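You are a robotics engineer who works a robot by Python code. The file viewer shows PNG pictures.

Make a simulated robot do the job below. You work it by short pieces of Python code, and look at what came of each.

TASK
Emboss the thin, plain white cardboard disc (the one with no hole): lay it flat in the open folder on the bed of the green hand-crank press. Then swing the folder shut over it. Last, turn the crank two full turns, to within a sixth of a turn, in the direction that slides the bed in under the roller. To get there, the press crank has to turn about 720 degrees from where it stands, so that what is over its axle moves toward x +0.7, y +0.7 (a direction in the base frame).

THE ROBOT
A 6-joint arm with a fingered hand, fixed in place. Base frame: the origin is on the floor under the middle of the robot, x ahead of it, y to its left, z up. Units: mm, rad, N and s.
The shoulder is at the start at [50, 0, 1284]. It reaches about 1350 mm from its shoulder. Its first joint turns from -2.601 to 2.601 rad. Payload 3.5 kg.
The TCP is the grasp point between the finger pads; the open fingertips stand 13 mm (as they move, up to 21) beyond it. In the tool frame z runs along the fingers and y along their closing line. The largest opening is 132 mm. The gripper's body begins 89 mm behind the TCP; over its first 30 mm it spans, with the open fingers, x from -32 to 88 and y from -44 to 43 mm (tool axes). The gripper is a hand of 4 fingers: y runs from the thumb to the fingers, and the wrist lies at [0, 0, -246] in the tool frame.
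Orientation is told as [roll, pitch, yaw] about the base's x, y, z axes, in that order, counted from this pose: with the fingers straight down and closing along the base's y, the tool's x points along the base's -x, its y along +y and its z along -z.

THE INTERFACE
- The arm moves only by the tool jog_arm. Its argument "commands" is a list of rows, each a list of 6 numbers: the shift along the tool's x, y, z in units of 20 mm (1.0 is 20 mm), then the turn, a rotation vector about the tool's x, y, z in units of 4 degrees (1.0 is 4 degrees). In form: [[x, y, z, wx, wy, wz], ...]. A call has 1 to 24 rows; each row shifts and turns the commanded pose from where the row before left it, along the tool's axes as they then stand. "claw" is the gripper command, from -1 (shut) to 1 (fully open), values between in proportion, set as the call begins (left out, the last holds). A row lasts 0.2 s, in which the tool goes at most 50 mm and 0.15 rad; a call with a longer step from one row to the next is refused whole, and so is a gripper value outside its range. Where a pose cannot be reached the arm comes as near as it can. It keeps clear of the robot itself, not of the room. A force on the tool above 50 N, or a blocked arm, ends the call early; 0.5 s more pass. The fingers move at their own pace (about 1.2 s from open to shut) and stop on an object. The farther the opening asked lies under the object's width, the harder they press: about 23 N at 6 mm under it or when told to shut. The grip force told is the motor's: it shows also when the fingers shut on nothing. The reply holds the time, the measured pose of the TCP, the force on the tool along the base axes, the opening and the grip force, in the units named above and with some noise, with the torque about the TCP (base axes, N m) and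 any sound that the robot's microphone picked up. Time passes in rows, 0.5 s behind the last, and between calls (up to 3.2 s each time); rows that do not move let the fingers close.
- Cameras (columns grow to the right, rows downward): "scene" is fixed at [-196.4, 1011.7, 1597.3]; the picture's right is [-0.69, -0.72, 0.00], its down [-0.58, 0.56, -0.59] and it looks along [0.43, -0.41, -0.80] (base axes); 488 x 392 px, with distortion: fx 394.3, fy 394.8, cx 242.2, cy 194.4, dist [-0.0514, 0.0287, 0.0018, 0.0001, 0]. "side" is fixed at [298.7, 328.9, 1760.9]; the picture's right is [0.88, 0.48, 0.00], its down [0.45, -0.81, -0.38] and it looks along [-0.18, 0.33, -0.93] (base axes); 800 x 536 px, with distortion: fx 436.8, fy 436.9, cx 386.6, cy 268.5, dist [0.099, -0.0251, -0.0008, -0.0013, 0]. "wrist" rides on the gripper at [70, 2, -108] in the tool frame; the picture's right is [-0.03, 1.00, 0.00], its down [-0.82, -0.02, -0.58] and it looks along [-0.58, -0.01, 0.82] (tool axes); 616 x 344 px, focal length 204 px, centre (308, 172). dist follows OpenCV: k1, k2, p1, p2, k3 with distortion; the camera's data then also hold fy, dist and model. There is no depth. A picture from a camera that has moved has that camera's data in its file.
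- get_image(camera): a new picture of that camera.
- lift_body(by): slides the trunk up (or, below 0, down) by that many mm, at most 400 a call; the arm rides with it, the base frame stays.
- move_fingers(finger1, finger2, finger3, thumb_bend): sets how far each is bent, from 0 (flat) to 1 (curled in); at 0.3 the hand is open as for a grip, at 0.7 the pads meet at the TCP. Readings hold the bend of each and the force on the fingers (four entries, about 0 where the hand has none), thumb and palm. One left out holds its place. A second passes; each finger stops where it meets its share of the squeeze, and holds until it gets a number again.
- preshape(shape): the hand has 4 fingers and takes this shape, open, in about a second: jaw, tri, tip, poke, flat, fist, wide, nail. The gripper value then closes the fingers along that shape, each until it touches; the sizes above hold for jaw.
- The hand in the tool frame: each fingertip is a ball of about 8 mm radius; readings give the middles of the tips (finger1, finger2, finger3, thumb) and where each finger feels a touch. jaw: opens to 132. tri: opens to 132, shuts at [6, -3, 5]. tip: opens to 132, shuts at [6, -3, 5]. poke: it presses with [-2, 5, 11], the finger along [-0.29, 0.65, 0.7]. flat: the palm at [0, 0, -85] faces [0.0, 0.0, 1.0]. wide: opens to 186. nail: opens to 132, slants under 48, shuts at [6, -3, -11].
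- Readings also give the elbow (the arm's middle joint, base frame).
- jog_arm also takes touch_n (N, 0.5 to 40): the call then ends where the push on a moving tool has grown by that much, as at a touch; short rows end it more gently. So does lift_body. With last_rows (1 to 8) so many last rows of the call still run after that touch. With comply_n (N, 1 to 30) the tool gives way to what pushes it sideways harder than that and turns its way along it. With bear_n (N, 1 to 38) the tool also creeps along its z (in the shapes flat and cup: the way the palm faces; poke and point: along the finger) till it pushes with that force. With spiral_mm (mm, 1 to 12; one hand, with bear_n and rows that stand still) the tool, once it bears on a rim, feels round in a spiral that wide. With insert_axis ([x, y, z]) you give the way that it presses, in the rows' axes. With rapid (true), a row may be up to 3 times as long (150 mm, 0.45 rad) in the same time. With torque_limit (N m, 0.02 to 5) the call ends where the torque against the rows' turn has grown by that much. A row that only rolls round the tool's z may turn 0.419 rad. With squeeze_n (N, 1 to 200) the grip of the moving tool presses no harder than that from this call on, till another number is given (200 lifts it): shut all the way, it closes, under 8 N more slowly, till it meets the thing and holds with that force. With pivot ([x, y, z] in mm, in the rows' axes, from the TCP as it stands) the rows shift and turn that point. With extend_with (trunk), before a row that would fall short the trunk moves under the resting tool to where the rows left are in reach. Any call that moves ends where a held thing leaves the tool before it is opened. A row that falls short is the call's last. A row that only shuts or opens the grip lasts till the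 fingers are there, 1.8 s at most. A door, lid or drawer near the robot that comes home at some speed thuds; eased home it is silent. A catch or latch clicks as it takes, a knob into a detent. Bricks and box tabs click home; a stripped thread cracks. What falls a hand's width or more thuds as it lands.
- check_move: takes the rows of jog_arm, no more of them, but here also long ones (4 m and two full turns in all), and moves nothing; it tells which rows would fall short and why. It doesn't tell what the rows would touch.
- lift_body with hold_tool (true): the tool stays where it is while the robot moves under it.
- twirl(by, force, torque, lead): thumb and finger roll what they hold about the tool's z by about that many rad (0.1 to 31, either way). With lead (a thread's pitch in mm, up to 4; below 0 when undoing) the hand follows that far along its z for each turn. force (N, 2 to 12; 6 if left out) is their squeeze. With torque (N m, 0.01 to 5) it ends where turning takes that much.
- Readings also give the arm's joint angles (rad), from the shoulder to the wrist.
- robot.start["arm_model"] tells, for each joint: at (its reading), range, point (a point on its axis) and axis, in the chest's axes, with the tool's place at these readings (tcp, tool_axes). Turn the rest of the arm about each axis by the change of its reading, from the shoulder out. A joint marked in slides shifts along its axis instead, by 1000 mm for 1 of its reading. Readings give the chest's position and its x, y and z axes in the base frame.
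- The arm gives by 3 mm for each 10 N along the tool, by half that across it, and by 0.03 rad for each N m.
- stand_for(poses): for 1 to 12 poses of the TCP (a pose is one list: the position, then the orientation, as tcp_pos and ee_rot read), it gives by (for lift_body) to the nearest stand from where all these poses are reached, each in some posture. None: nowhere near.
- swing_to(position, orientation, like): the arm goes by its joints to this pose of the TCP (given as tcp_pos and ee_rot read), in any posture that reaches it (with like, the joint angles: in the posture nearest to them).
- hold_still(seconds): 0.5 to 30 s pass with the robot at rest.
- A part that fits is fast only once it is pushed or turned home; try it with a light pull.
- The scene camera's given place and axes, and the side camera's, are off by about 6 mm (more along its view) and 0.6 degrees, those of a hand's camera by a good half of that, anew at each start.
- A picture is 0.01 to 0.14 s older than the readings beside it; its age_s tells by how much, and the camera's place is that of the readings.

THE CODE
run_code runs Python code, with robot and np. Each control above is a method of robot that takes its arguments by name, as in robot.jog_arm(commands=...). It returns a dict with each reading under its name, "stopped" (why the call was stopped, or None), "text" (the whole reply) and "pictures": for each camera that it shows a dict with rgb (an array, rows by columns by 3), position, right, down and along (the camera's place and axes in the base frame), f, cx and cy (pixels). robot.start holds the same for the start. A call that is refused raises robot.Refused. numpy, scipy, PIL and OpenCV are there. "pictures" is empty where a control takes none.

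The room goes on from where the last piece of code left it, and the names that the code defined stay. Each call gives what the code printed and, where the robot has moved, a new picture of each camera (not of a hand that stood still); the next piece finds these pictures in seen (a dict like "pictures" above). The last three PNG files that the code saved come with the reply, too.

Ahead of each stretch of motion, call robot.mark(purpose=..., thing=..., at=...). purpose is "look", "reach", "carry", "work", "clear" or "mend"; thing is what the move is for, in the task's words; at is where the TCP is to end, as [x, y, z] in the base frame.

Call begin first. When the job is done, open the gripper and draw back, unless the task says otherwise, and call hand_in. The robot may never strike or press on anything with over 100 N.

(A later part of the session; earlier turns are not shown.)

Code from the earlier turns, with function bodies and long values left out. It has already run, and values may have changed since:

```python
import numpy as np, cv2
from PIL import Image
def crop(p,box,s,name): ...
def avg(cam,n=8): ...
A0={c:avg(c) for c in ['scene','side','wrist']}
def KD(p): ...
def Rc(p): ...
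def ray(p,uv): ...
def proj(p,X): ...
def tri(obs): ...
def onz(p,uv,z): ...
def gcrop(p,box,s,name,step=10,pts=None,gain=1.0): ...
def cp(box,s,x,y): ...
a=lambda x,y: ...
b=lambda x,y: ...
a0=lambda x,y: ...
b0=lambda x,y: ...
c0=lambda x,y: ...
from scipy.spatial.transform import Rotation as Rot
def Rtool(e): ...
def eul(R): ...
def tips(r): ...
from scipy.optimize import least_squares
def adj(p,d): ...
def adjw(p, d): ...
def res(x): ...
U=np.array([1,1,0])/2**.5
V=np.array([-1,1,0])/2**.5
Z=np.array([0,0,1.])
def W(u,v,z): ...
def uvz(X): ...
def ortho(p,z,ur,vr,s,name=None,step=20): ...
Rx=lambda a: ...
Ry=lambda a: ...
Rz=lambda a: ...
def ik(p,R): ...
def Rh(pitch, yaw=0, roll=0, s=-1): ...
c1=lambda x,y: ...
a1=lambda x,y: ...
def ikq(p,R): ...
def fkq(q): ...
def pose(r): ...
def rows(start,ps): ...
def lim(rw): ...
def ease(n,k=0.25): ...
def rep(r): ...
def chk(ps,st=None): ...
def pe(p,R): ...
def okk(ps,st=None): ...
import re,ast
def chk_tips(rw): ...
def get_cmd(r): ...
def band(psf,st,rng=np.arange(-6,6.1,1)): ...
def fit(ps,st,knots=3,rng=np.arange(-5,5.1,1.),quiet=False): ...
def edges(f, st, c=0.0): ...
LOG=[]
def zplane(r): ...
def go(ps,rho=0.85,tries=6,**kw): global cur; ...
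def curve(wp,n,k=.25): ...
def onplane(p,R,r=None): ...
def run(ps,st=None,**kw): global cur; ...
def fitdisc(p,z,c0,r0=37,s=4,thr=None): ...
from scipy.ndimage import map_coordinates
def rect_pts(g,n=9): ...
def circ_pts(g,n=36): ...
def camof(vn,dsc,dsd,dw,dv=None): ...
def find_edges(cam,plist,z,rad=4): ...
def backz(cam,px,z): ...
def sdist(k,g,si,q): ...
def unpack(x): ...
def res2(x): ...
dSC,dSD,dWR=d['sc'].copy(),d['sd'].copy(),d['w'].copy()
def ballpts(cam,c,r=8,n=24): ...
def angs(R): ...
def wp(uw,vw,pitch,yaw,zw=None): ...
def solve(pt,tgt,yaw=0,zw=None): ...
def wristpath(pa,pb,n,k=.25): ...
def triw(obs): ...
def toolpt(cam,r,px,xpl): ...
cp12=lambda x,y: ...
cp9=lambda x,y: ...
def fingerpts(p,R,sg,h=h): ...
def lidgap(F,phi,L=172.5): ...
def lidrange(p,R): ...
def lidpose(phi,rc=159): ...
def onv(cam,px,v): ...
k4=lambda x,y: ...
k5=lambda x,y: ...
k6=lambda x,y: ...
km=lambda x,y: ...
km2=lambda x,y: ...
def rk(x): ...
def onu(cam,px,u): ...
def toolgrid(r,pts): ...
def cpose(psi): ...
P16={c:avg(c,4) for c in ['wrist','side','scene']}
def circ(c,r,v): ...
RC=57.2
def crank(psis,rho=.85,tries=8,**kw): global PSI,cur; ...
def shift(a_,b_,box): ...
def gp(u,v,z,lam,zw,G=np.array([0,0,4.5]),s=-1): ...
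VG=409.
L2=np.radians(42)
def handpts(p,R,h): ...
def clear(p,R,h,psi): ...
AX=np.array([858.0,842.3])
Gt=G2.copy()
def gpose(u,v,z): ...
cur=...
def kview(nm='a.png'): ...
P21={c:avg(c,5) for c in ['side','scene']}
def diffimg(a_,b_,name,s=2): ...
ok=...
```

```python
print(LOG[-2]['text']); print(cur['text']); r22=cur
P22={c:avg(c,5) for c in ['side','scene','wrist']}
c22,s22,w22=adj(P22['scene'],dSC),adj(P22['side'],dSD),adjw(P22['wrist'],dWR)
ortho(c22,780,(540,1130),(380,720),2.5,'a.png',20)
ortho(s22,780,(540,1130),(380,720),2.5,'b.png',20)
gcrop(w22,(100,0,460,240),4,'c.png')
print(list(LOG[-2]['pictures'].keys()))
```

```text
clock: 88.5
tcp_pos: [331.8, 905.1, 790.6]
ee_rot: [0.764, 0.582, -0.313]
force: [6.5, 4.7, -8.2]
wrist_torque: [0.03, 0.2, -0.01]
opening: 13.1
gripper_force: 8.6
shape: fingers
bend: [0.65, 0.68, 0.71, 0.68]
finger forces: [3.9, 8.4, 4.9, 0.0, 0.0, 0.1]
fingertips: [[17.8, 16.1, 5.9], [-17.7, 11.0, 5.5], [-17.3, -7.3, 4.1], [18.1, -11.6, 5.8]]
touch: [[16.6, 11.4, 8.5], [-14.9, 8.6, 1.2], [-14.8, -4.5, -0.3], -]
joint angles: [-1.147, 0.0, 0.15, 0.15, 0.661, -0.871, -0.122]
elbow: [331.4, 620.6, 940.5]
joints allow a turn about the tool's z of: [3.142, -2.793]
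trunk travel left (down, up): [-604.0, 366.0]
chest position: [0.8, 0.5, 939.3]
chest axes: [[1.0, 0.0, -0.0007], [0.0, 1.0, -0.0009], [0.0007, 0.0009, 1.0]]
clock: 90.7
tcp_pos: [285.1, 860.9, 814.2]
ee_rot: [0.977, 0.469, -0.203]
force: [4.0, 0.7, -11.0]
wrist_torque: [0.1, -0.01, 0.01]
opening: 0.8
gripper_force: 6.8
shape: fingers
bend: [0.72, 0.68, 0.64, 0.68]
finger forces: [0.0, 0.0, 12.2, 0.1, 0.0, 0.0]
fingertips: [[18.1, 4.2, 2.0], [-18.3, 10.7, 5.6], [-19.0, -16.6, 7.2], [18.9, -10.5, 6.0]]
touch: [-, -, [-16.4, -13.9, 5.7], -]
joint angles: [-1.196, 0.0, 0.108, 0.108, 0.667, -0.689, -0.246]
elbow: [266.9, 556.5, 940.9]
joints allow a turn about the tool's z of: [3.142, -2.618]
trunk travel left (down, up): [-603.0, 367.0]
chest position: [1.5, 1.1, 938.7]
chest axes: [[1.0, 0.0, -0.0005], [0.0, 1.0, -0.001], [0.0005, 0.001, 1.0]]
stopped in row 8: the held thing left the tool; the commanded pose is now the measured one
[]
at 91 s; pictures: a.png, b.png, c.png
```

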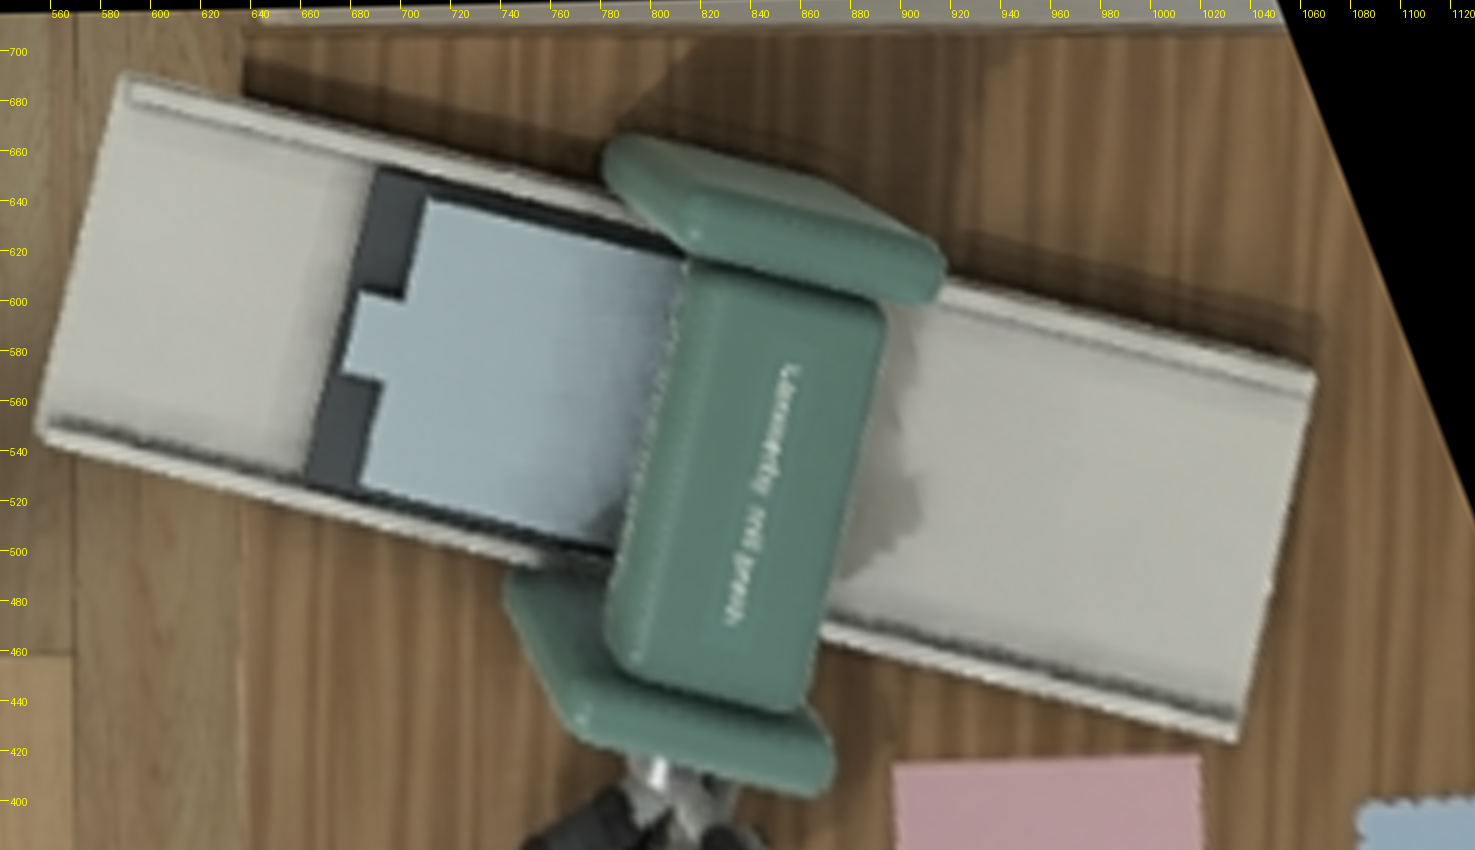

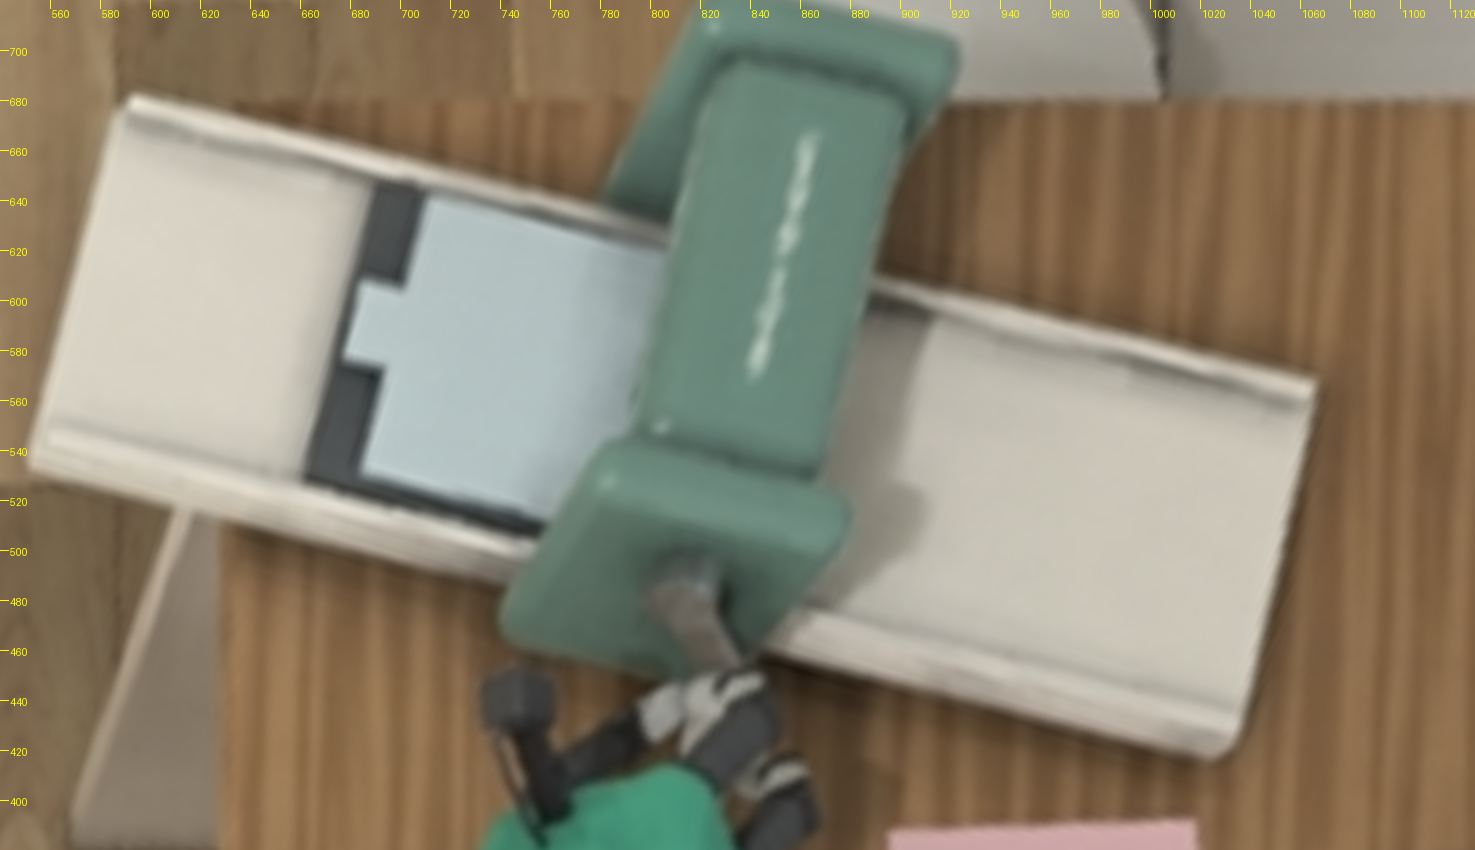

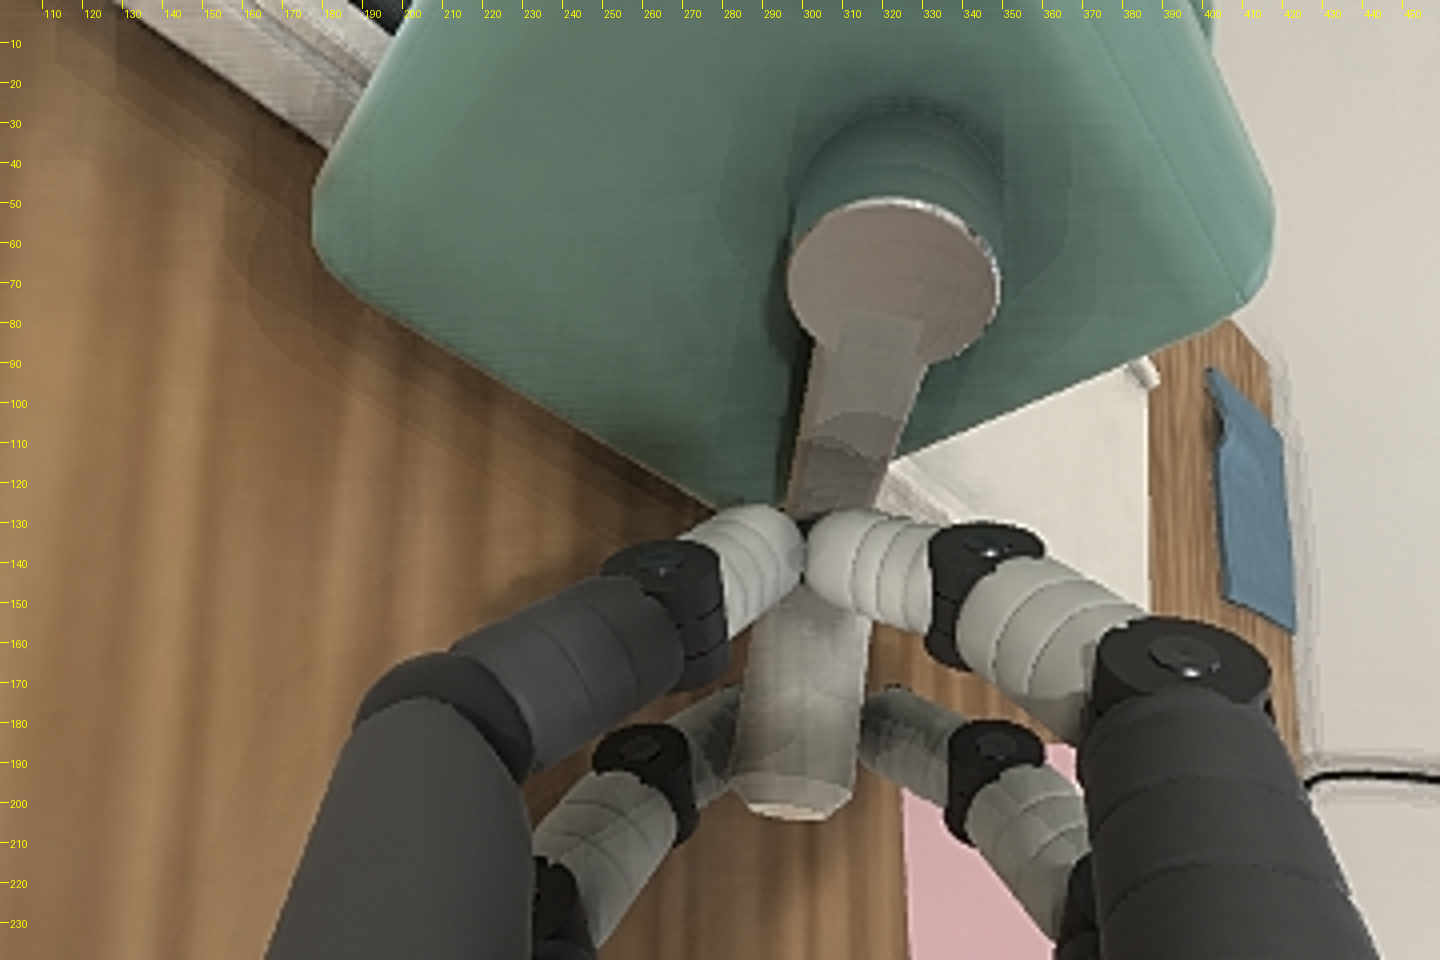

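```python
c21,s21=adj(P21['scene'],dSC),adj(P21['side'],dSD)
def opx(cam,x,y,u0,v1,s,z): return (cam,proj(cam,W(u0+x/s,v1-y/s,z))[0])
F21={'L':((818,318),(838,65)),'end':((815,590),(833,343)),'fn':((62,535),(58,547)),'ff':((62,155),(62,163)),'rn':((1370,541),(1370,552))}
F22={'L':((790,372),(810,135)),'end':((732,620),(756,377)),'fn':((48,435),(50,438)),'ff':((130,90),(132,103)),'rn':((1236,732),(1238,728))}
X21=[];X22=[]
for k in F21:
    a_,e1=tri([opx(c21,*F21[k][0],590,680,2.7,783),opx(s21,*F21[k][1],590,680,2.7,783)]); b_,e2=tri([opx(c22,*F22[k][0],540,720,2.5,780),opx(s22,*F22[k][1],540,720,2.5,780)])
    X21.append(uvz(a_)); X22.append(uvz(b_)); print(k,uvz(a_).round(1),e1,uvz(b_).round(1),e2)
X21=np.array(X21);X22=np.array(X22)
Rr,rs=Rot.align_vectors(X22-X22.mean(0),X21-X21.mean(0)); tt=X22.mean(0)-Rr.apply(X21.mean(0)); print('rot deg (u,v,z)',np.degrees(Rr.as_rotvec()),rs)
mv=lambda q_:Rr.apply(np.array(q_,float))+tt
for nm,q_ in [('centre',(858.3,550,800)),('near foot',(858,455,750)),('far foot',(858.5,645,750)),('hub',(858,434.8,842.3))]: print(nm,mv(q_).round(1))
hubc=[cp((100,0),4,*q_) for q_ in [(788,272),(810,222),(880,200),(950,215),(995,265),(990,320),(950,355),(800,322)]]
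kend=cp((100,0),4,790,810)
for ps_ in (130,135,140,145,150,155):
    k_=mv((858+RC*np.sin(np.radians(ps_)),381,842.3+RC*np.cos(np.radians(ps_)))); print(ps_,k_.round(1),proj(w22,W(*k_))[0].round(1),kend)
print(proj(w22,W(*mv((858,434.8,842.3)))),cp((100,0),4,893,281))
```

```text
L [856.7 595.3 877. ] [0.1, 0.1] [823.5 603.7 875.5] [0.3, 0.3]
end [857.  504.4 873.1] [0.3, 0.3] [803.4 516.1 875.8] [0.2, 0.2]
fn [612.8 479.7 778. ] [0.4, 0.4] [559.7 545.5 778.8] [0.5, 0.5]
ff [613.3 621.6 779.7] [0.2, 0.2] [592.9 682.7 774.3] [0.8, 0.8]
rn [1100.3  477.6  778.5] [0.1, 0.1] [1033.8  428.   781.8] [0.3, 0.3]
rot deg (u,v,z) [ -2.325   -0.0998 -13.5844] 2.412609851973675
centre [814.8 556.6 799.7]
near foot [792.  462.3 753.6]
far foot [837.1 646.8 746. ]
hub [787.6 446.5 846.6]
130 [817.4 382.4 812.3] [310.6 201.3] (297.0, 202.0)
135 [814.1 383.1 808.6] [303.4 200.4] (297.0, 202.0)
140 [810.5 383.8 805.2] [296.1 199.5] (297.0, 202.0)
145 [806.7 384.6 802.1] [288.8 198.4] (297.0, 202.0)
150 [802.6 385.5 799.4] [281.6 197.3] (297.0, 202.0)
155 [798.3 386.4 797.1] [274.3 196. ] (297.0, 202.0)
[[318.7984  73.5921]] (322.75, 69.75)
at 91 s; pictures: none, as the robot has not moved
```

```python
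def line(pts_,rho=.85,**kw):
    global cur
    pts_=list(pts_)
    for t in range(5):
        st=get_cmd(cur); ez=float(np.clip((st[0]-246.3*st[1][:,2])[2]-zplane(cur),-3,3))
        ps=[(p+ez*rho**(k+1)*Z,R) for k,(p,R) in enumerate(gpose(*q_) for q_ in pts_[:24])]
        rw=rows(st,ps); cur=robot.jog_arm(commands=rw,**kw); LOG.append(cur)
        m_=re.search(r'approached as far as the arm can: row (\d+)',cur['text'])
        p,R=pose(cur); print('  call',lim(rw),'ez %.1f'%ez,'short',m_.group(1) if m_ else None,'stop',cur['stopped'],'G',uvz(p+R@Gt).round(1),'F',uvz(cur['force']).round(1))
        if cur['stopped']: return False
        pts_=pts_[int(m_.group(1))-1:] if m_ else pts_[24:]
        if not pts_: return True
    return False
a_=uvz(pose(cur)[0]+pose(cur)[1]@Gt); b_=np.array([815.5,409,799.5]); print(a_)
robot.mark(purpose="mend",thing="press",at=[float(x) for x in gpose(*b_)[0]])
ok=line([a_+(b_-a_)*s for s in (.2,.42,.64,.85,1)]); rep(cur)
P23={c:avg(c,4) for c in ['side','scene','wrist']}; r23=cur
gcrop(adjw(P23['wrist'],dWR),(100,0,460,240),4,'c.png')
ortho(adj(P23['scene'],dSC),780,(540,1130),(380,720),2.5,'a.png',20)
```

```text
[812.8333 410.1539 811.9541]
  call max step 4.8 mm 0.023 rad, 5 rows ez -0.5 short None stop None G [814.2 410.3 801.8] F [-4.5  4.1  7.4]
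t 92.3 stopped: None | uvz [812.  407.2 804.2] z-axis [ 0.492  0.68  -0.544] x-axis [-0.457  0.733  0.504] | F uvz [-4.5  4.1  7.4] open 0.0 grip 9.6 ff [13.5, 3.0, 2.6, 0.1, 0.0, 0.0]
 tips tool [[17.7, 3.0, 1.0], [-17.7, 13.0, 5.6], [-18.0, -8.2, 3.4], [18.9, -10.5, 6.0]] 
 tips uvz [[806.6, 420.9, 814.6], [832.4, 398.1, 801.0], [815.8, 396.3, 787.8], [798.5, 425.2, 803.4]] bend [0.73, 0.67, 0.7, 0.68]
  touch: [[14.0, 4.5, 8.3], [-14.1, 8.7, 3.0], [-14.7, -5.1, -0.4], -]
at 96 s; pictures: scene, wrist, side, c.png, a.png
```

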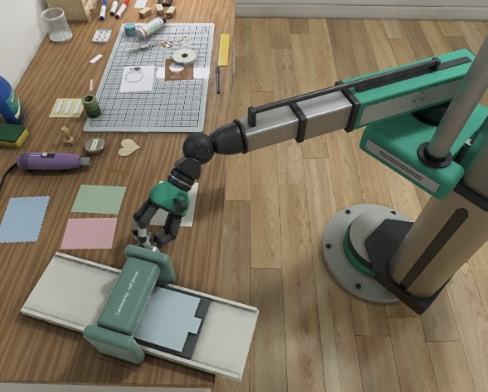

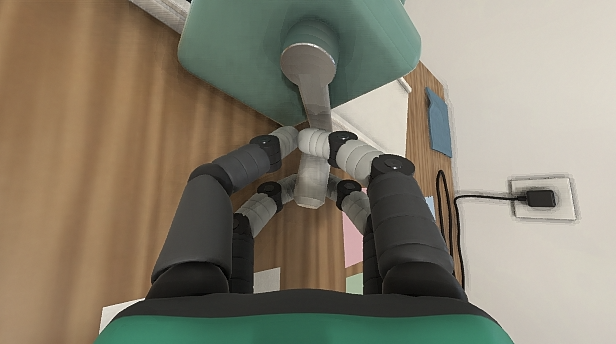

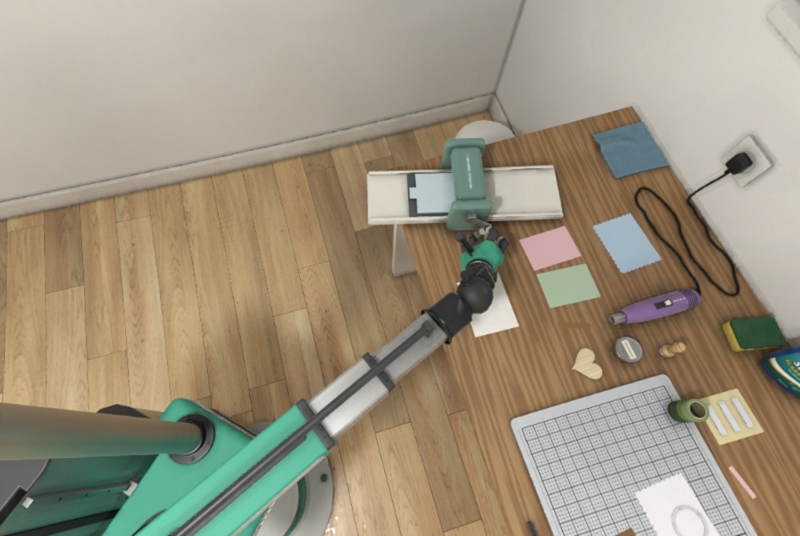

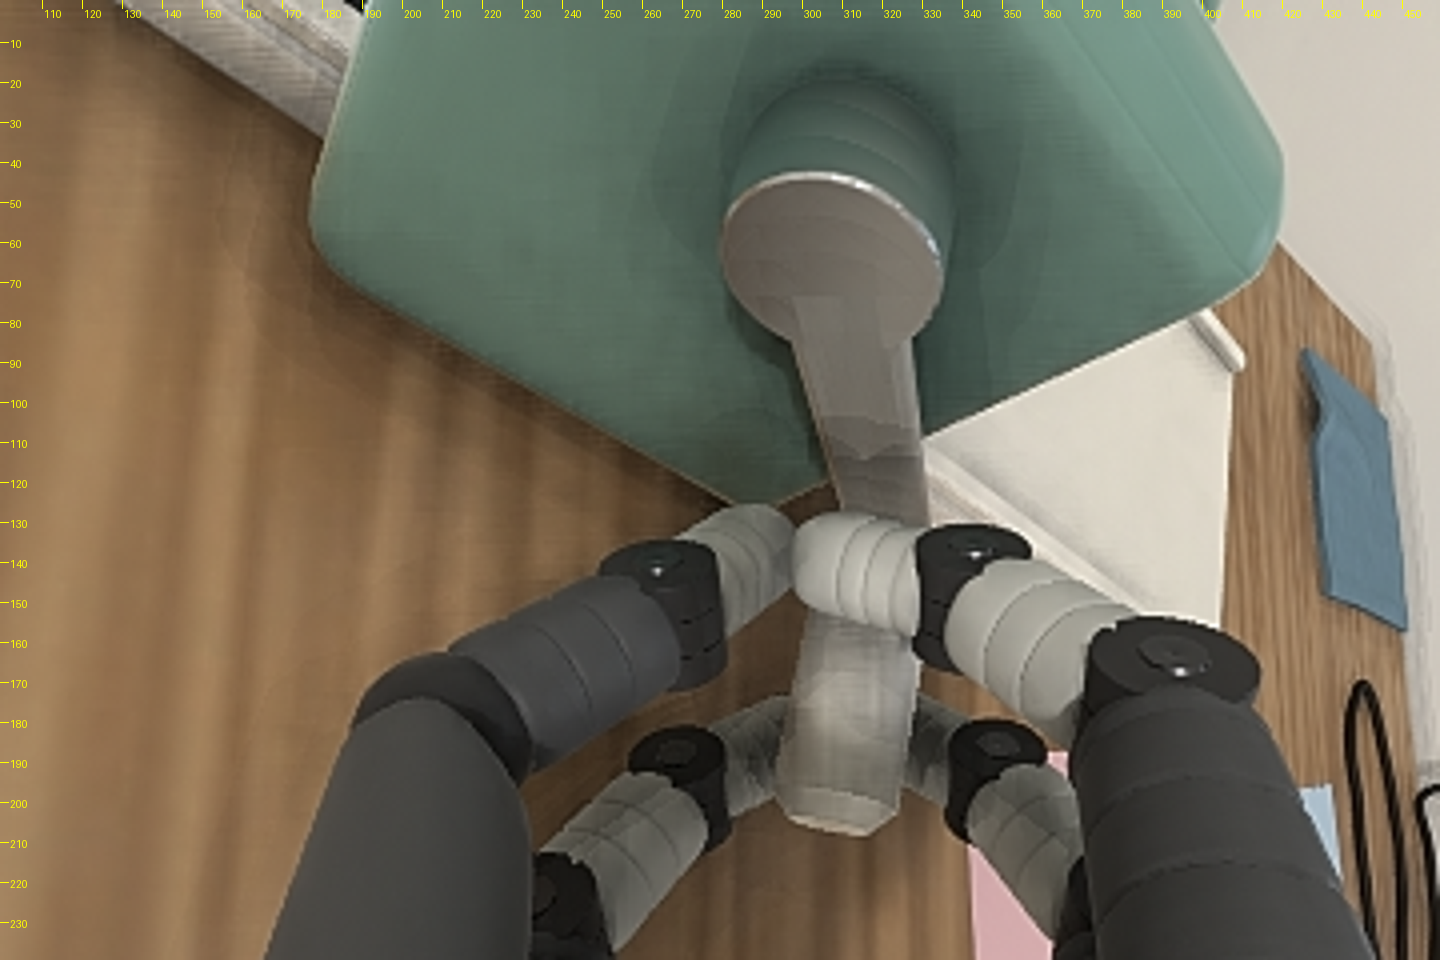

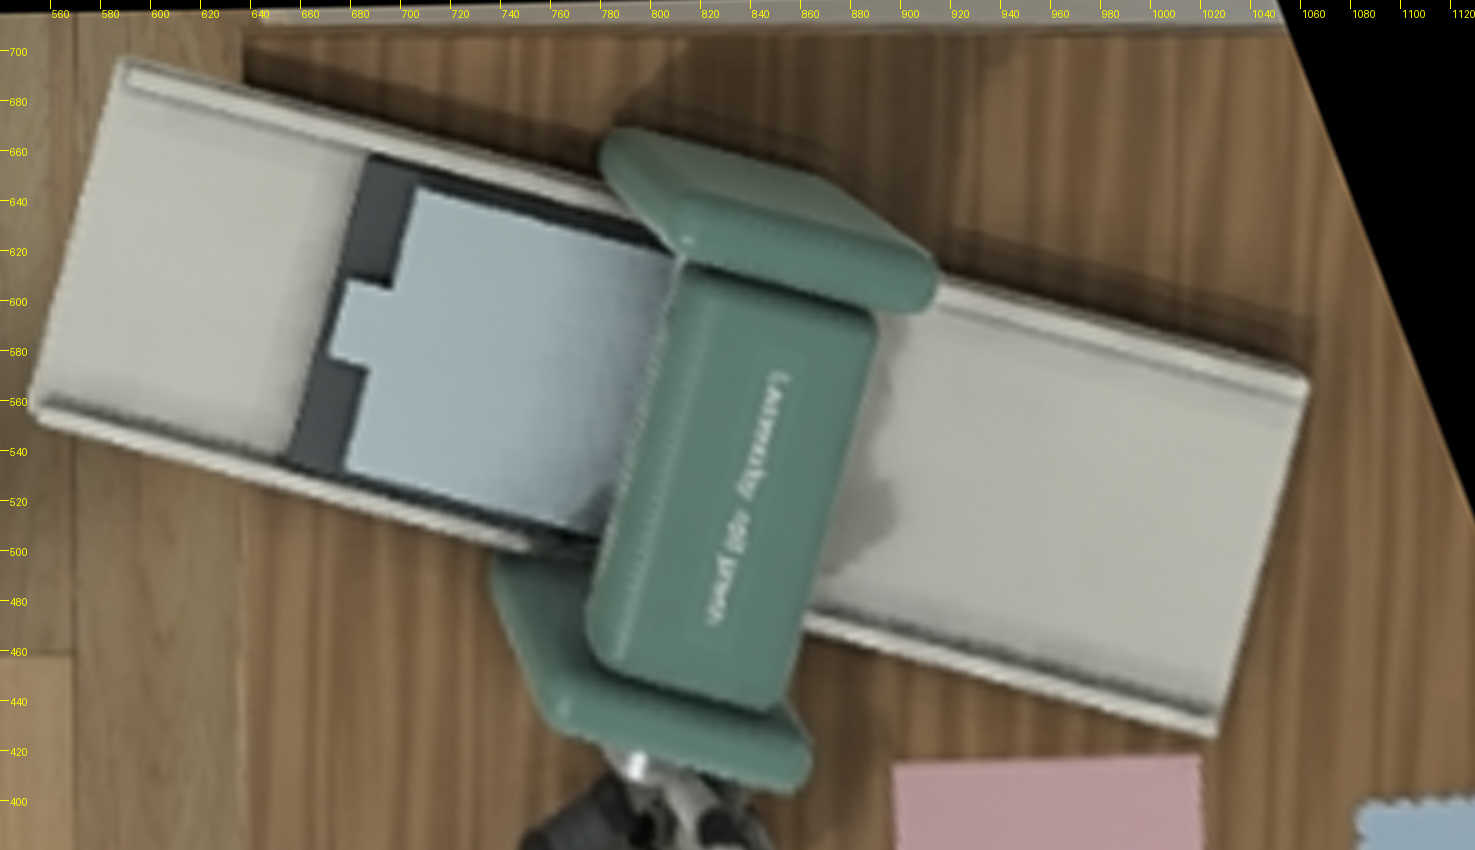

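```python
def planefit(ref,now,z,poly,init,s=1.5):
    """rigid 2D motion (du,dv,deg about C0) of things at height z between two pictures of one camera"""
    from matplotlib.path import Path
    return None
C0=np.array([858.3,550.])
def mv2(q_,x):
    q_=np.array(q_,float); c,s_=np.cos(np.radians(x[2])),np.sin(np.radians(x[2])); d_=q_[...,:2]-C0; o=q_.copy()
    o[...,0]=C0[0]+x[0]+c*d_[...,0]-s_*d_[...,1]; o[...,1]=C0[1]+x[1]+s_*d_[...,0]+c*d_[...,1]; return o
def grid(u0,u1,v0,v1,z,st_=1.5): uu,vv=np.meshgrid(np.arange(u0,u1,st_),np.arange(v0,v1,st_)); return np.c_[uu.ravel(),vv.ravel(),np.full(uu.size,z)]
def WW(q_): return q_[:,:1]*U+q_[:,1:2]*V+q_[:,2:]*Z
def samp(cam,q_,sig):
    from scipy.ndimage import gaussian_filter
    g=gaussian_filter(np.asarray(cam['rgb'])[...,2],sig); px=proj(cam,WW(q_)); return map_coordinates(g,[px[:,1],px[:,0]],order=1,mode='nearest')
regs=[grid(598,680,465,500,777),grid(598,680,605,640,777),grid(598,625,500,605,770),grid(985,1112,462,497,777),grid(1085,1112,497,570,772),grid(845,872,495,605,875)]
def presspose(Pn,x0):
    pairs=[(c21,adj(Pn['scene'],dSC)),(s21,adj(Pn['side'],dSD))]; x=np.array(x0,float)
    for sig in (2,.8):
        refs=[[samp(a_,g,sig) for g in regs] for a_,b_ in pairs]
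        def f(x):
            r=[]
            for (a_,b_),rf in zip(pairs,refs):
                n_=samp(b_,mv2(np.vstack(regs),x),sig); i=0
                for g,y_ in zip(regs,rf):
                    w_=n_[i:i+len(g)]; i+=len(g); r.append((w_-w_.mean())/w_.std()-(y_-y_.mean())/y_.std())
            return np.concatenate(r)
        x=least_squares(f,x,diff_step=None,x_scale=[1,1,.25],loss='soft_l1',f_scale=.3).x
    return x
XP=presspose(P23,(-46,7,-14.7)); print('press',XP)
w23=adjw(P23['wrist'],dWR)
print('hub',proj(w23,W(*mv2((858,434.8,842.3),XP))),cp((100,0),4,833,262))
for ps_ in (126,129,132,135,138):
    k_=mv2((858+RC*np.sin(np.radians(ps_)),381,842.3+RC*np.cos(np.radians(ps_))),XP); print(ps_,k_.round(1),proj(w23,W(*k_))[0].round(1),cp((100,0),4,832,828))
```

```text
press [-48.1224   7.5483 -14.4925]
hub [[311.0173  65.1372]] (307.75, 65.0)
126 [812.4 382.4 808.7] [313.6 205.1] (307.5, 206.5)
129 [810.6 382.9 806.3] [309.  204.4] (307.5, 206.5)
132 [808.7 383.4 804. ] [304.5 203.7] (307.5, 206.5)
135 [806.8 383.9 801.9] [299.9 202.9] (307.5, 206.5)
138 [804.7 384.4 799.8] [295.3 202.1] (307.5, 206.5)
at 96 s; pictures: none, as the robot has not moved
```

```python
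GAM=XP[2]
def gpose(u,v,z,gam=None):
    gam=GAM if gam is None else gam
    p,R=gp(0,0,z,L2,zplane(cur),G=Gt,s=1); R=Rz(np.radians(gam))@R; return W(u,v,z)-R@Gt,R
def knob(psi,x,dz=0): return mv2((AX[0]+RC*np.sin(np.radians(psi)),VG,AX[1]+RC*np.cos(np.radians(psi))+dz),x)
b_=knob(128,XP); a_=uvz(pose(cur)[0]+pose(cur)[1]@Gt); print(a_,b_,ik(*gpose(*b_)))
robot.mark(purpose="mend",thing="press crank",at=[float(x) for x in gpose(*b_)[0]])
ok=line([(*(a_+(b_-a_)*s+np.array([-1.5,-1.5,1.5])*np.sin(np.pi*s)),GAM*s) for s in (.1,.3,.55,.8,.95,1)],claw=34/66-1); rep(cur)
G_=uvz(pose(cur)[0]+pose(cur)[1]@Gt); print(G_-b_)
if ok and np.abs(G_-b_).max()<3 and np.linalg.norm(cur['force'])<3:
    cur=robot.move_fingers(finger1=0.685,finger2=0.685,finger3=0.685,thumb_bend=0.685); rep(cur)
P24={c:avg(c,3) for c in ['side','scene','wrist']}; r24=cur
gcrop(adjw(P24['wrist'],dWR),(100,0,460,240),4,'c.png'); print(presspose(P24,XP))
```

```text
[814.1834 410.2835 801.7534] [818.2415 409.8299 807.0842] {'az': np.float64(72.3), 'r': np.float64(689.1), 'z': np.float64(937.9), 'j4': np.float64(15.7), 'j5': np.float64(-32.8), 'j6': np.float64(15.0)}
  call max step 4.0 mm 0.064 rad, 6 rows ez -1.0 short None stop None G [818.7 409.5 807.7] F [-0.7 -0.1 -0.1]
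t 99.3 stopped: None | uvz [815.6 407.2 810. ] z-axis [ 0.679  0.516 -0.522] x-axis [-0.276  0.839  0.47 ] | F uvz [-0.7 -0.1 -0.1] open 34.2 grip 0.0 ff [0.1, 0.0, 0.1, 0.0, 0.0, 0.1]
 tips tool [[17.9, 25.4, 4.6], [-17.5, 24.9, 4.3], [-17.9, -25.2, 5.0], [18.2, -25.9, 6.6]] 
 tips uvz [[831.1, 420.2, 834.1], [840.3, 390.4, 817.3], [806.8, 399.2, 781.0], [797.5, 430.4, 796.7]] bend [0.59, 0.6, 0.6, 0.6]
[ 0.4634 -0.2869  0.5664]
t 100.7 stopped: None | uvz [815.4 407.2 809.5] z-axis [ 0.678  0.516 -0.524] x-axis [-0.276  0.839  0.47 ] | F uvz [-0.1 -0.6  0.1] open 8.3 grip 3.3 ff [0.0, 1.8, 4.7, 0.1, 0.1, 0.0]
 tips tool [[17.6, 12.0, 5.2], [-18.0, 12.7, 6.6], [-17.8, -13.0, 6.2], [18.7, -11.4, 5.3]] 
 tips uvz [[822.2, 422.6, 823.6], [833.5, 393.3, 806.6], [815.6, 397.8, 788.7], [806.0, 427.6, 807.4]] bend [0.68, 0.67, 0.66, 0.67]
  touch: [-, [-16.1, 7.2, 2.3], [-17.0, -8.3, 4.1], -]
[-47.7055   7.0496 -14.1092]
at 101 s; pictures: scene, wrist, side, c.png
```

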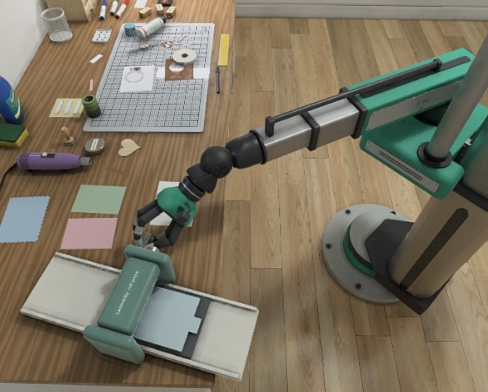

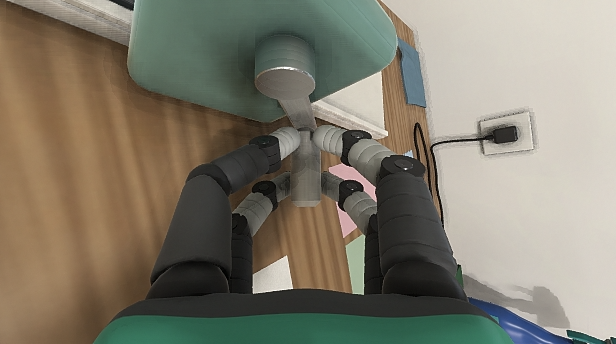

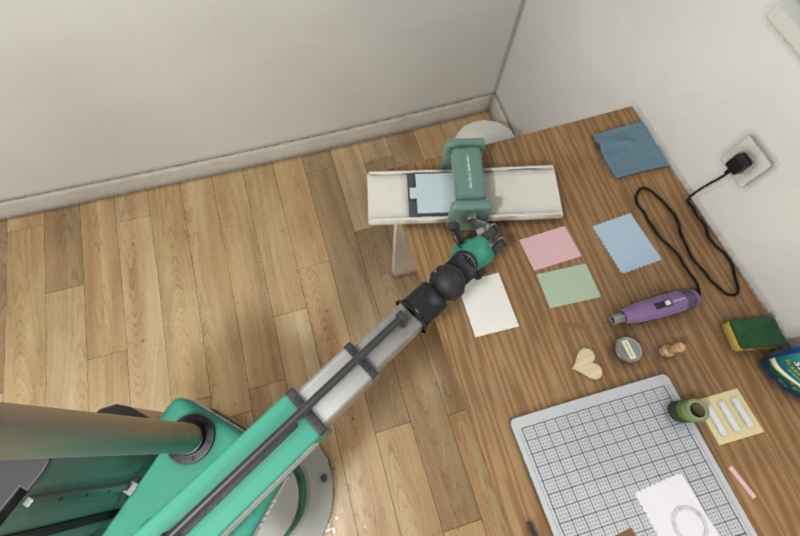

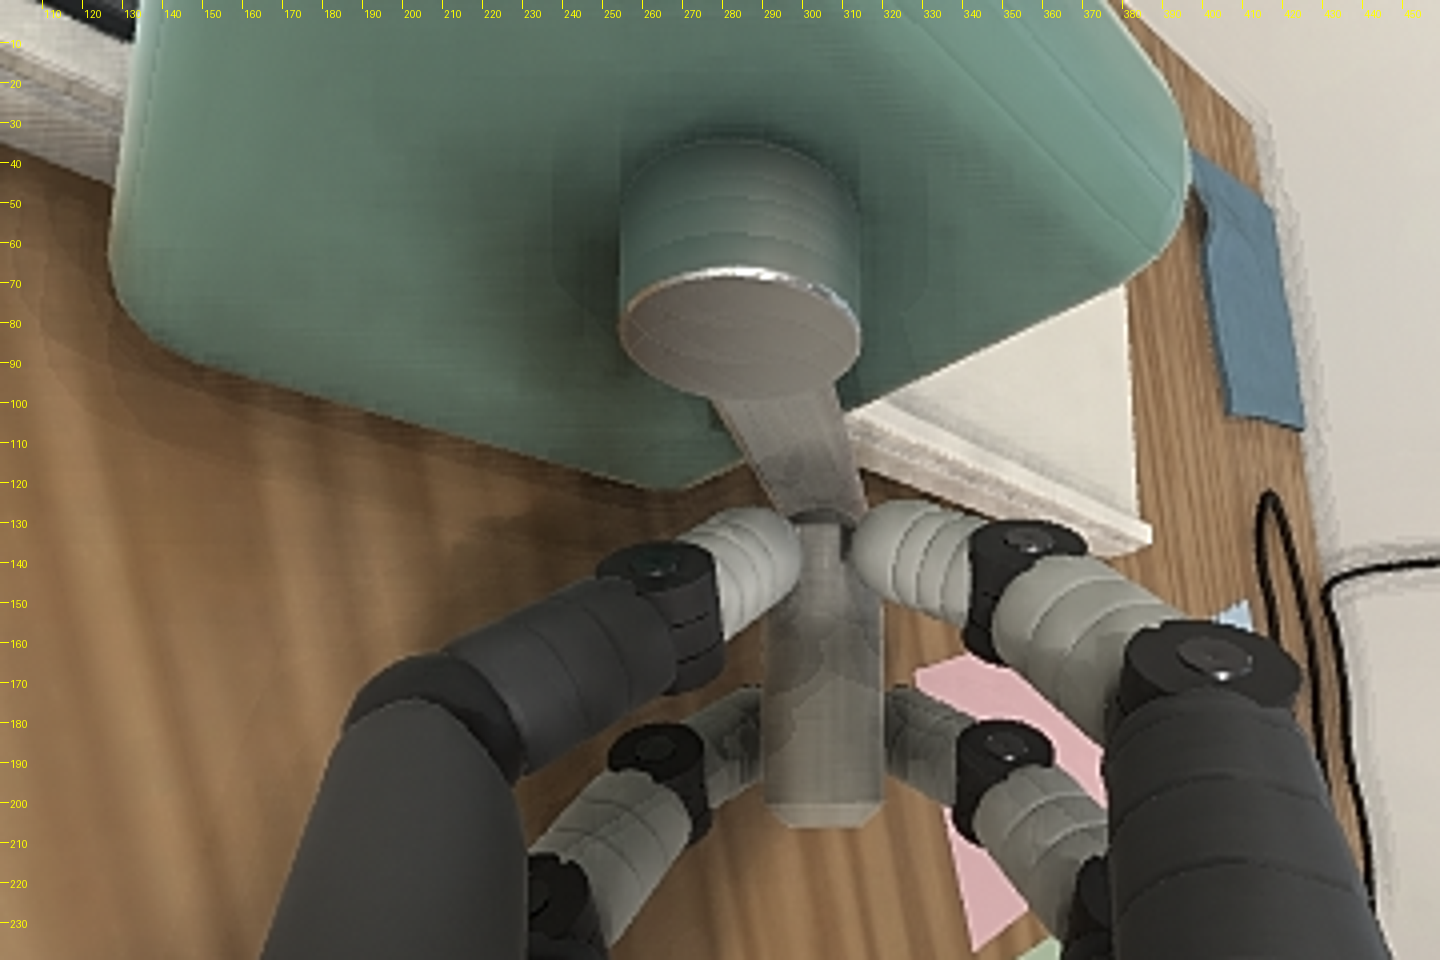

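```python
XP=np.array([-47.7,7.0,-14.1])
def xs(s,X0=None):
    X0=XP if X0 is None else X0
    # turn back about the fixed point of the slide
    a_=np.radians(X0[2]); M=np.array([[np.cos(a_),-np.sin(a_)],[np.sin(a_),np.cos(a_)]]); piv=np.linalg.solve(np.eye(2)-M,X0[:2])
    b_=a_*(1-s); M2=np.array([[np.cos(b_),-np.sin(b_)],[np.sin(b_),np.cos(b_)]]); return np.r_[(np.eye(2)-M2)@piv,np.degrees(b_)]
robot.mark(purpose="mend",thing="press",at=[float(x) for x in gpose(*knob(128,xs(1)),0)[0]])
ok=line([(*knob(128,xs(s)),xs(s)[2]) for s in 0.55*ease(9,.2)]); rep(cur)
P25={c:avg(c,3) for c in ['side','scene','wrist']}; r25=cur
X25=presspose(P25,xs(.5)); print('press',X25,'planned',xs(.55))
gcrop(adjw(P25['wrist'],dWR),(100,0,460,240),3,'c.png')
```

```text
call max step 6.0 mm 0.017 rad, 9 rows ez 1.2 short None stop None G [860.4 406.4 809.9] F [-14.4   3.3   6.2]
t 103.0 stopped: None | uvz [857.7 403.6 812.2] z-axis [ 0.595  0.614 -0.519] x-axis [-0.401  0.786  0.471] | F uvz [-14.4   3.3   6.2] open 13.3 grip 8.2 ff [3.9, 0.1, 0.1, 0.0, 13.0, 0.1]
 tips tool [[17.7, 11.6, 4.5], [-18.3, 11.6, 6.0], [-18.2, -12.0, 4.0], [20.4, -16.5, 5.6]] 
 tips uvz [[861.4, 419.5, 826.5], [876.7, 392.1, 808.8], [859.0, 392.6, 793.0], [841.4, 424.3, 807.1]] bend [0.68, 0.68, 0.68, 0.65]
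  touch: [[17.0, 6.6, 6.1], -, -, [18.6, -12.8, 5.5]]
press [-27.5147   4.6979 -10.7406] planned [-21.6725   1.6947  -6.345 ]
at 103 s; pictures: scene, wrist, side, c.png
```

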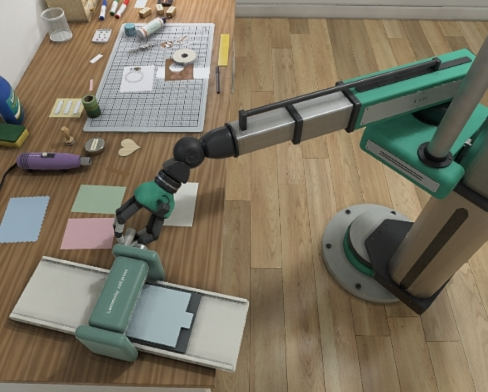

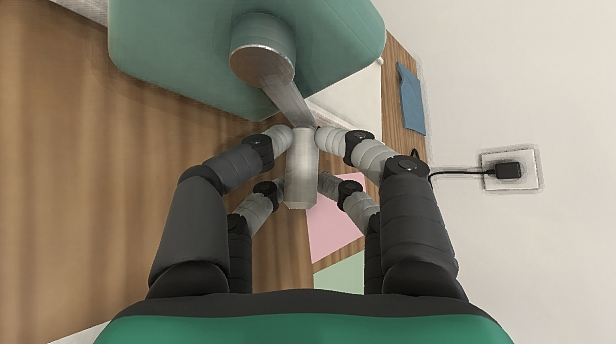

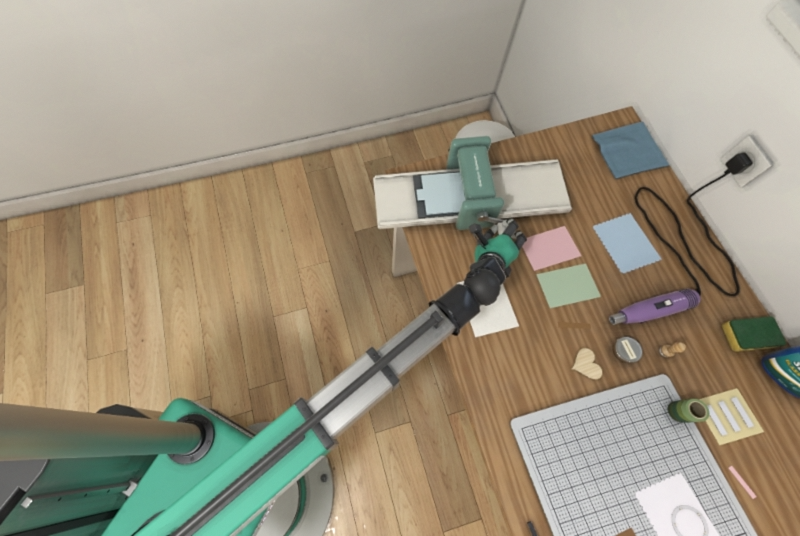

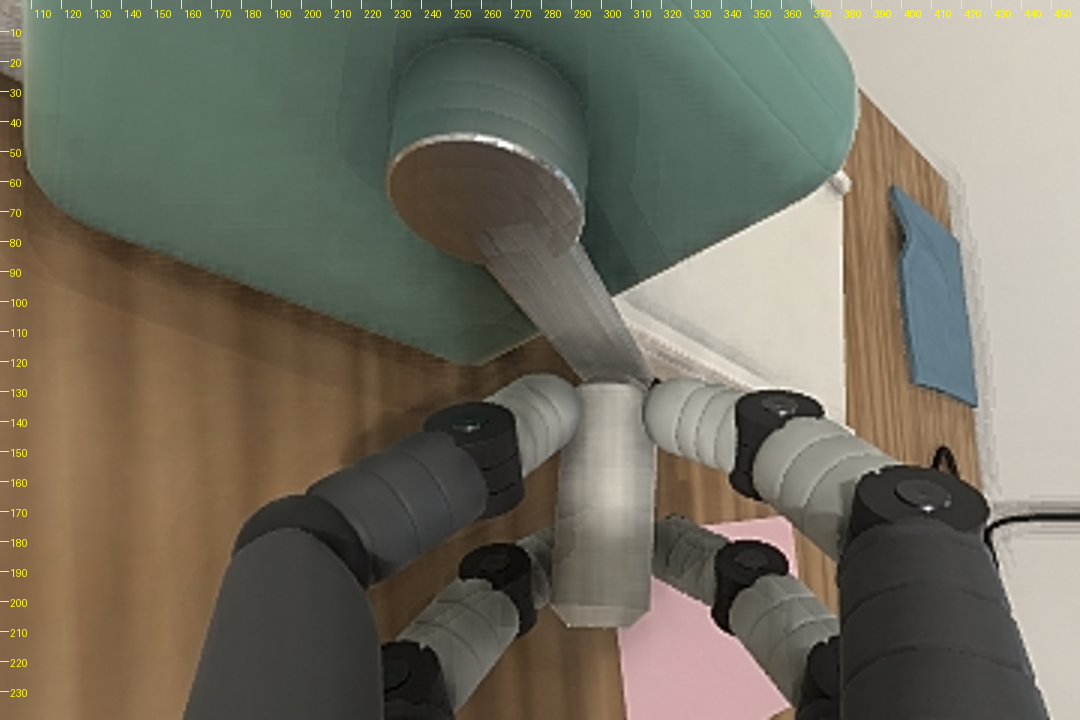

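```python
XP=X25.copy(); GAM=XP[2]; w25=adjw(P25['wrist'],dWR)
hp=cp((100,0),3,487,198); kp=cp((100,0),3,600,626)
print('hub',proj(w25,W(*mv2((858,434.8,842.3),XP))),hp)
for ps_ in (112,116,120,124,128):
    k_=mv2((858+RC*np.sin(np.radians(ps_)),381,842.3+RC*np.cos(np.radians(ps_))),XP); print(ps_,knob(ps_,XP).round(1),proj(w25,W(*k_))[0].round(1),kp)
# hub and knob from the wrist picture alone, on the planes of the press
def onpv(cam,px,v,x):
    o,d_=ray(cam,px); inv=lambda q_:mv2(np.array(q_)-np.r_[x[:2],0],(0,0,-x[2])); a_=inv(uvz(o)); b_=inv(uvz(o+100*d_)); return a_+(b_-a_)*(v-a_[1])/(b_[1]-a_[1])
print(onpv(w25,hp,434.8,XP))
w24=adjw(P24['wrist'],dWR); print(onpv(w24,cp((100,0),4,740,336),434.8,np.array([-47.7,7.05,-14.1])))
ortho(adj(P25['scene'],dSC),783,(540,1130),(380,720),2.5,'a.png',20)
```

```text
hub [[267.4975  65.526 ]] (261.83333333333337, 65.5)
112 [856.3 406.3 820.9] [314.2 205.5] (299.5, 208.16666666666666)
116 [854.7 406.6 817.2] [308.1 205.3] (299.5, 208.16666666666666)
120 [852.9 407.  813.7] [301.9 205. ] (299.5, 208.16666666666666)
124 [850.8 407.4 810.3] [295.8 204.8] (299.5, 208.16666666666666)
128 [848.5 407.8 807.1] [289.6 204.5] (299.5, 208.16666666666666)
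[856.4389 434.8    840.582 ]
[858.4666 434.8    838.9944]
at 103 s; pictures: a.png
```

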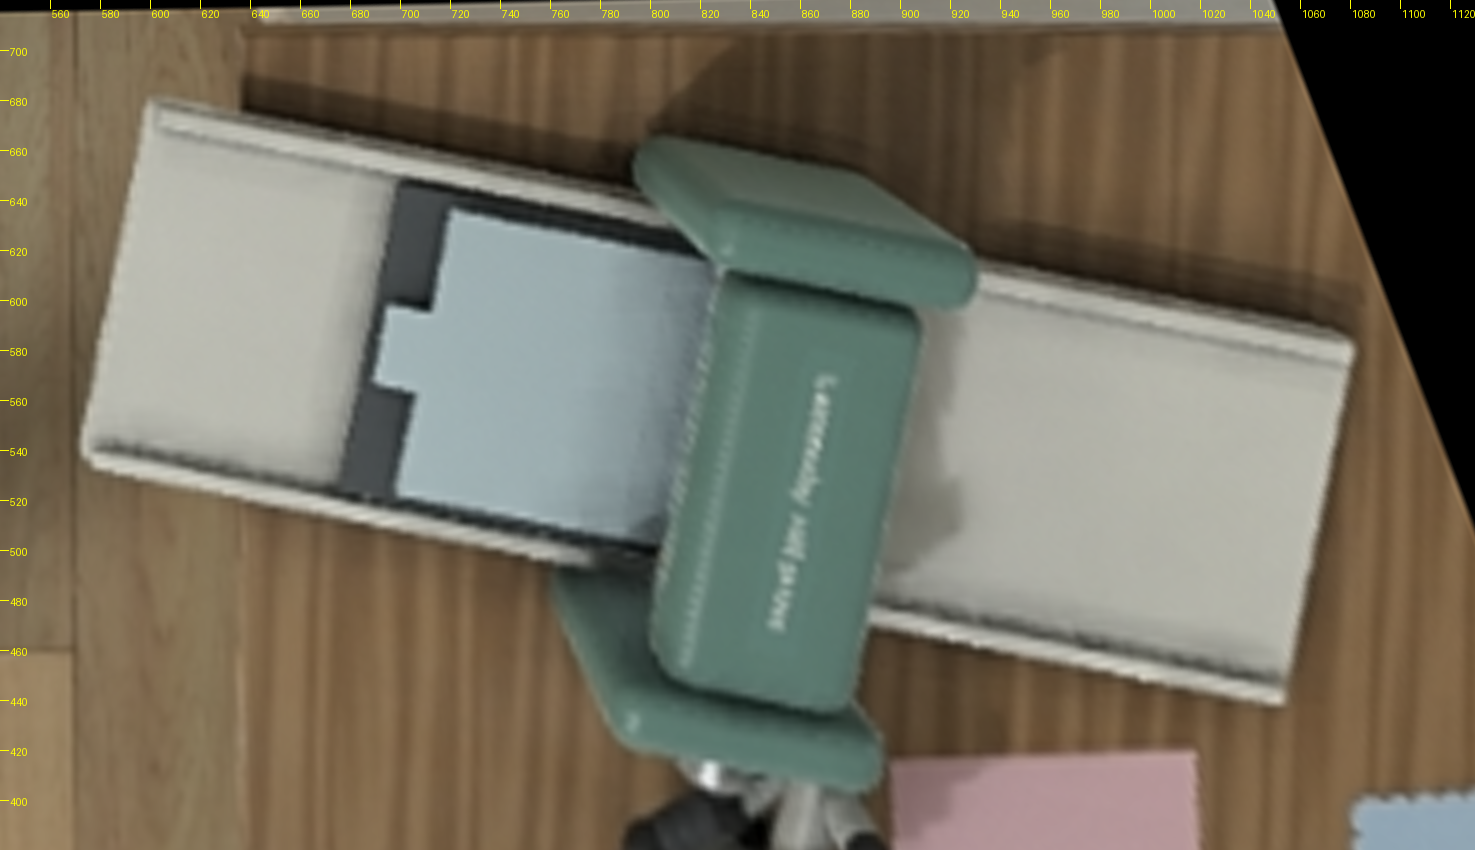

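```python
def status(psi,guess=None,name='c.png'):
    global XS,PN
    PN={c:avg(c,3) for c in ['side','scene','wrist']}; XS=presspose(PN,XP if guess is None else guess)
    w_=adjw(PN['wrist'],dWR); k_=AX+RC*np.array([np.sin(np.radians(psi)),np.cos(np.radians(psi))])
    pts_=uvz(np.array(circ(k_,10.5,384)+circ(k_,10.5,432)+circ(AX,13.8,434.8)))
    gcrop(w_,(160,0,460,240),3.5,name,pts=proj(w_,WW(mv2(pts_,XS))))
    F=uvz(cur['force']); F=mv2(np.r_[C0+F[:2],F[2]],(0,0,-XS[2]))-np.r_[C0,0]; t=np.radians(psi)
    G_=uvz(pose(cur)[0]+pose(cur)[1]@Gt); G_=mv2(G_-np.r_[XS[:2],0],(0,0,-XS[2])); q_=G_[[0,2]]-AX
    print('press',XS.round(1),'| hand angle %.1f radius %.1f v %.1f'%(np.degrees(np.arctan2(*q_))%360,np.linalg.norm(q_),G_[1]),'| on knob: tangential %.1f radial %.1f down %.1f'%(-(F[0]*np.cos(t)-F[2]*np.sin(t)),-(F[0]*np.sin(t)+F[2]*np.cos(t)),F[2]))
robot.mark(purpose="work",thing="press crank",at=[float(x) for x in gpose(*knob(360,XP))[0]])
a_=uvz(get_cmd(cur)[0]+get_cmd(cur)[1]@Gt); k0=knob(121,XP,-1.5)
pts_=[(*(a_+(k0-a_)*.5),(-6.3+GAM)/2),(*k0,GAM)]+[(*knob(ps_,XP,dz),GAM) for ps_,dz in [(128,-2.5),(137,-3.5),(146,-4),(154,-4),(160,-4)]]
ok=line(pts_); rep(cur); status(157)
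```

```text
call max step 9.5 mm 0.060 rad, 7 rows ez -0.2 short None stop None G [823.  411.8 785.8] F [-1.9  1.9  4.3]
t 105.0 stopped: None | uvz [820.6 409.2 788.6] z-axis [ 0.54   0.578 -0.612] x-axis [-0.231  0.801  0.552] | F uvz [-1.9  1.9  4.3] open 9.2 grip 9.0 ff [7.8, 0.0, 1.9, 0.0, 8.6, 0.0]
 tips tool [[17.4, 12.8, 5.7], [-18.1, 17.4, 6.8], [-18.3, -11.3, 5.0], [13.5, -10.9, 5.3]] 
 tips uvz [[830.0, 424.4, 802.0], [842.5, 395.9, 784.3], [818.4, 399.2, 769.0], [811.5, 424.8, 786.6]] bend [0.67, 0.63, 0.69, 0.69]
  touch: [[15.3, 11.8, 13.4], -, [-14.8, -5.7, 1.0], [12.1, -7.4, 7.7]]
press [-27.5   4.7 -10.8] | hand angle 161.1 radius 59.7 v 408.1 | on knob: tangential -0.4 radial 4.8 down 4.3
at 105 s; pictures: scene, wrist, side, c.png
```

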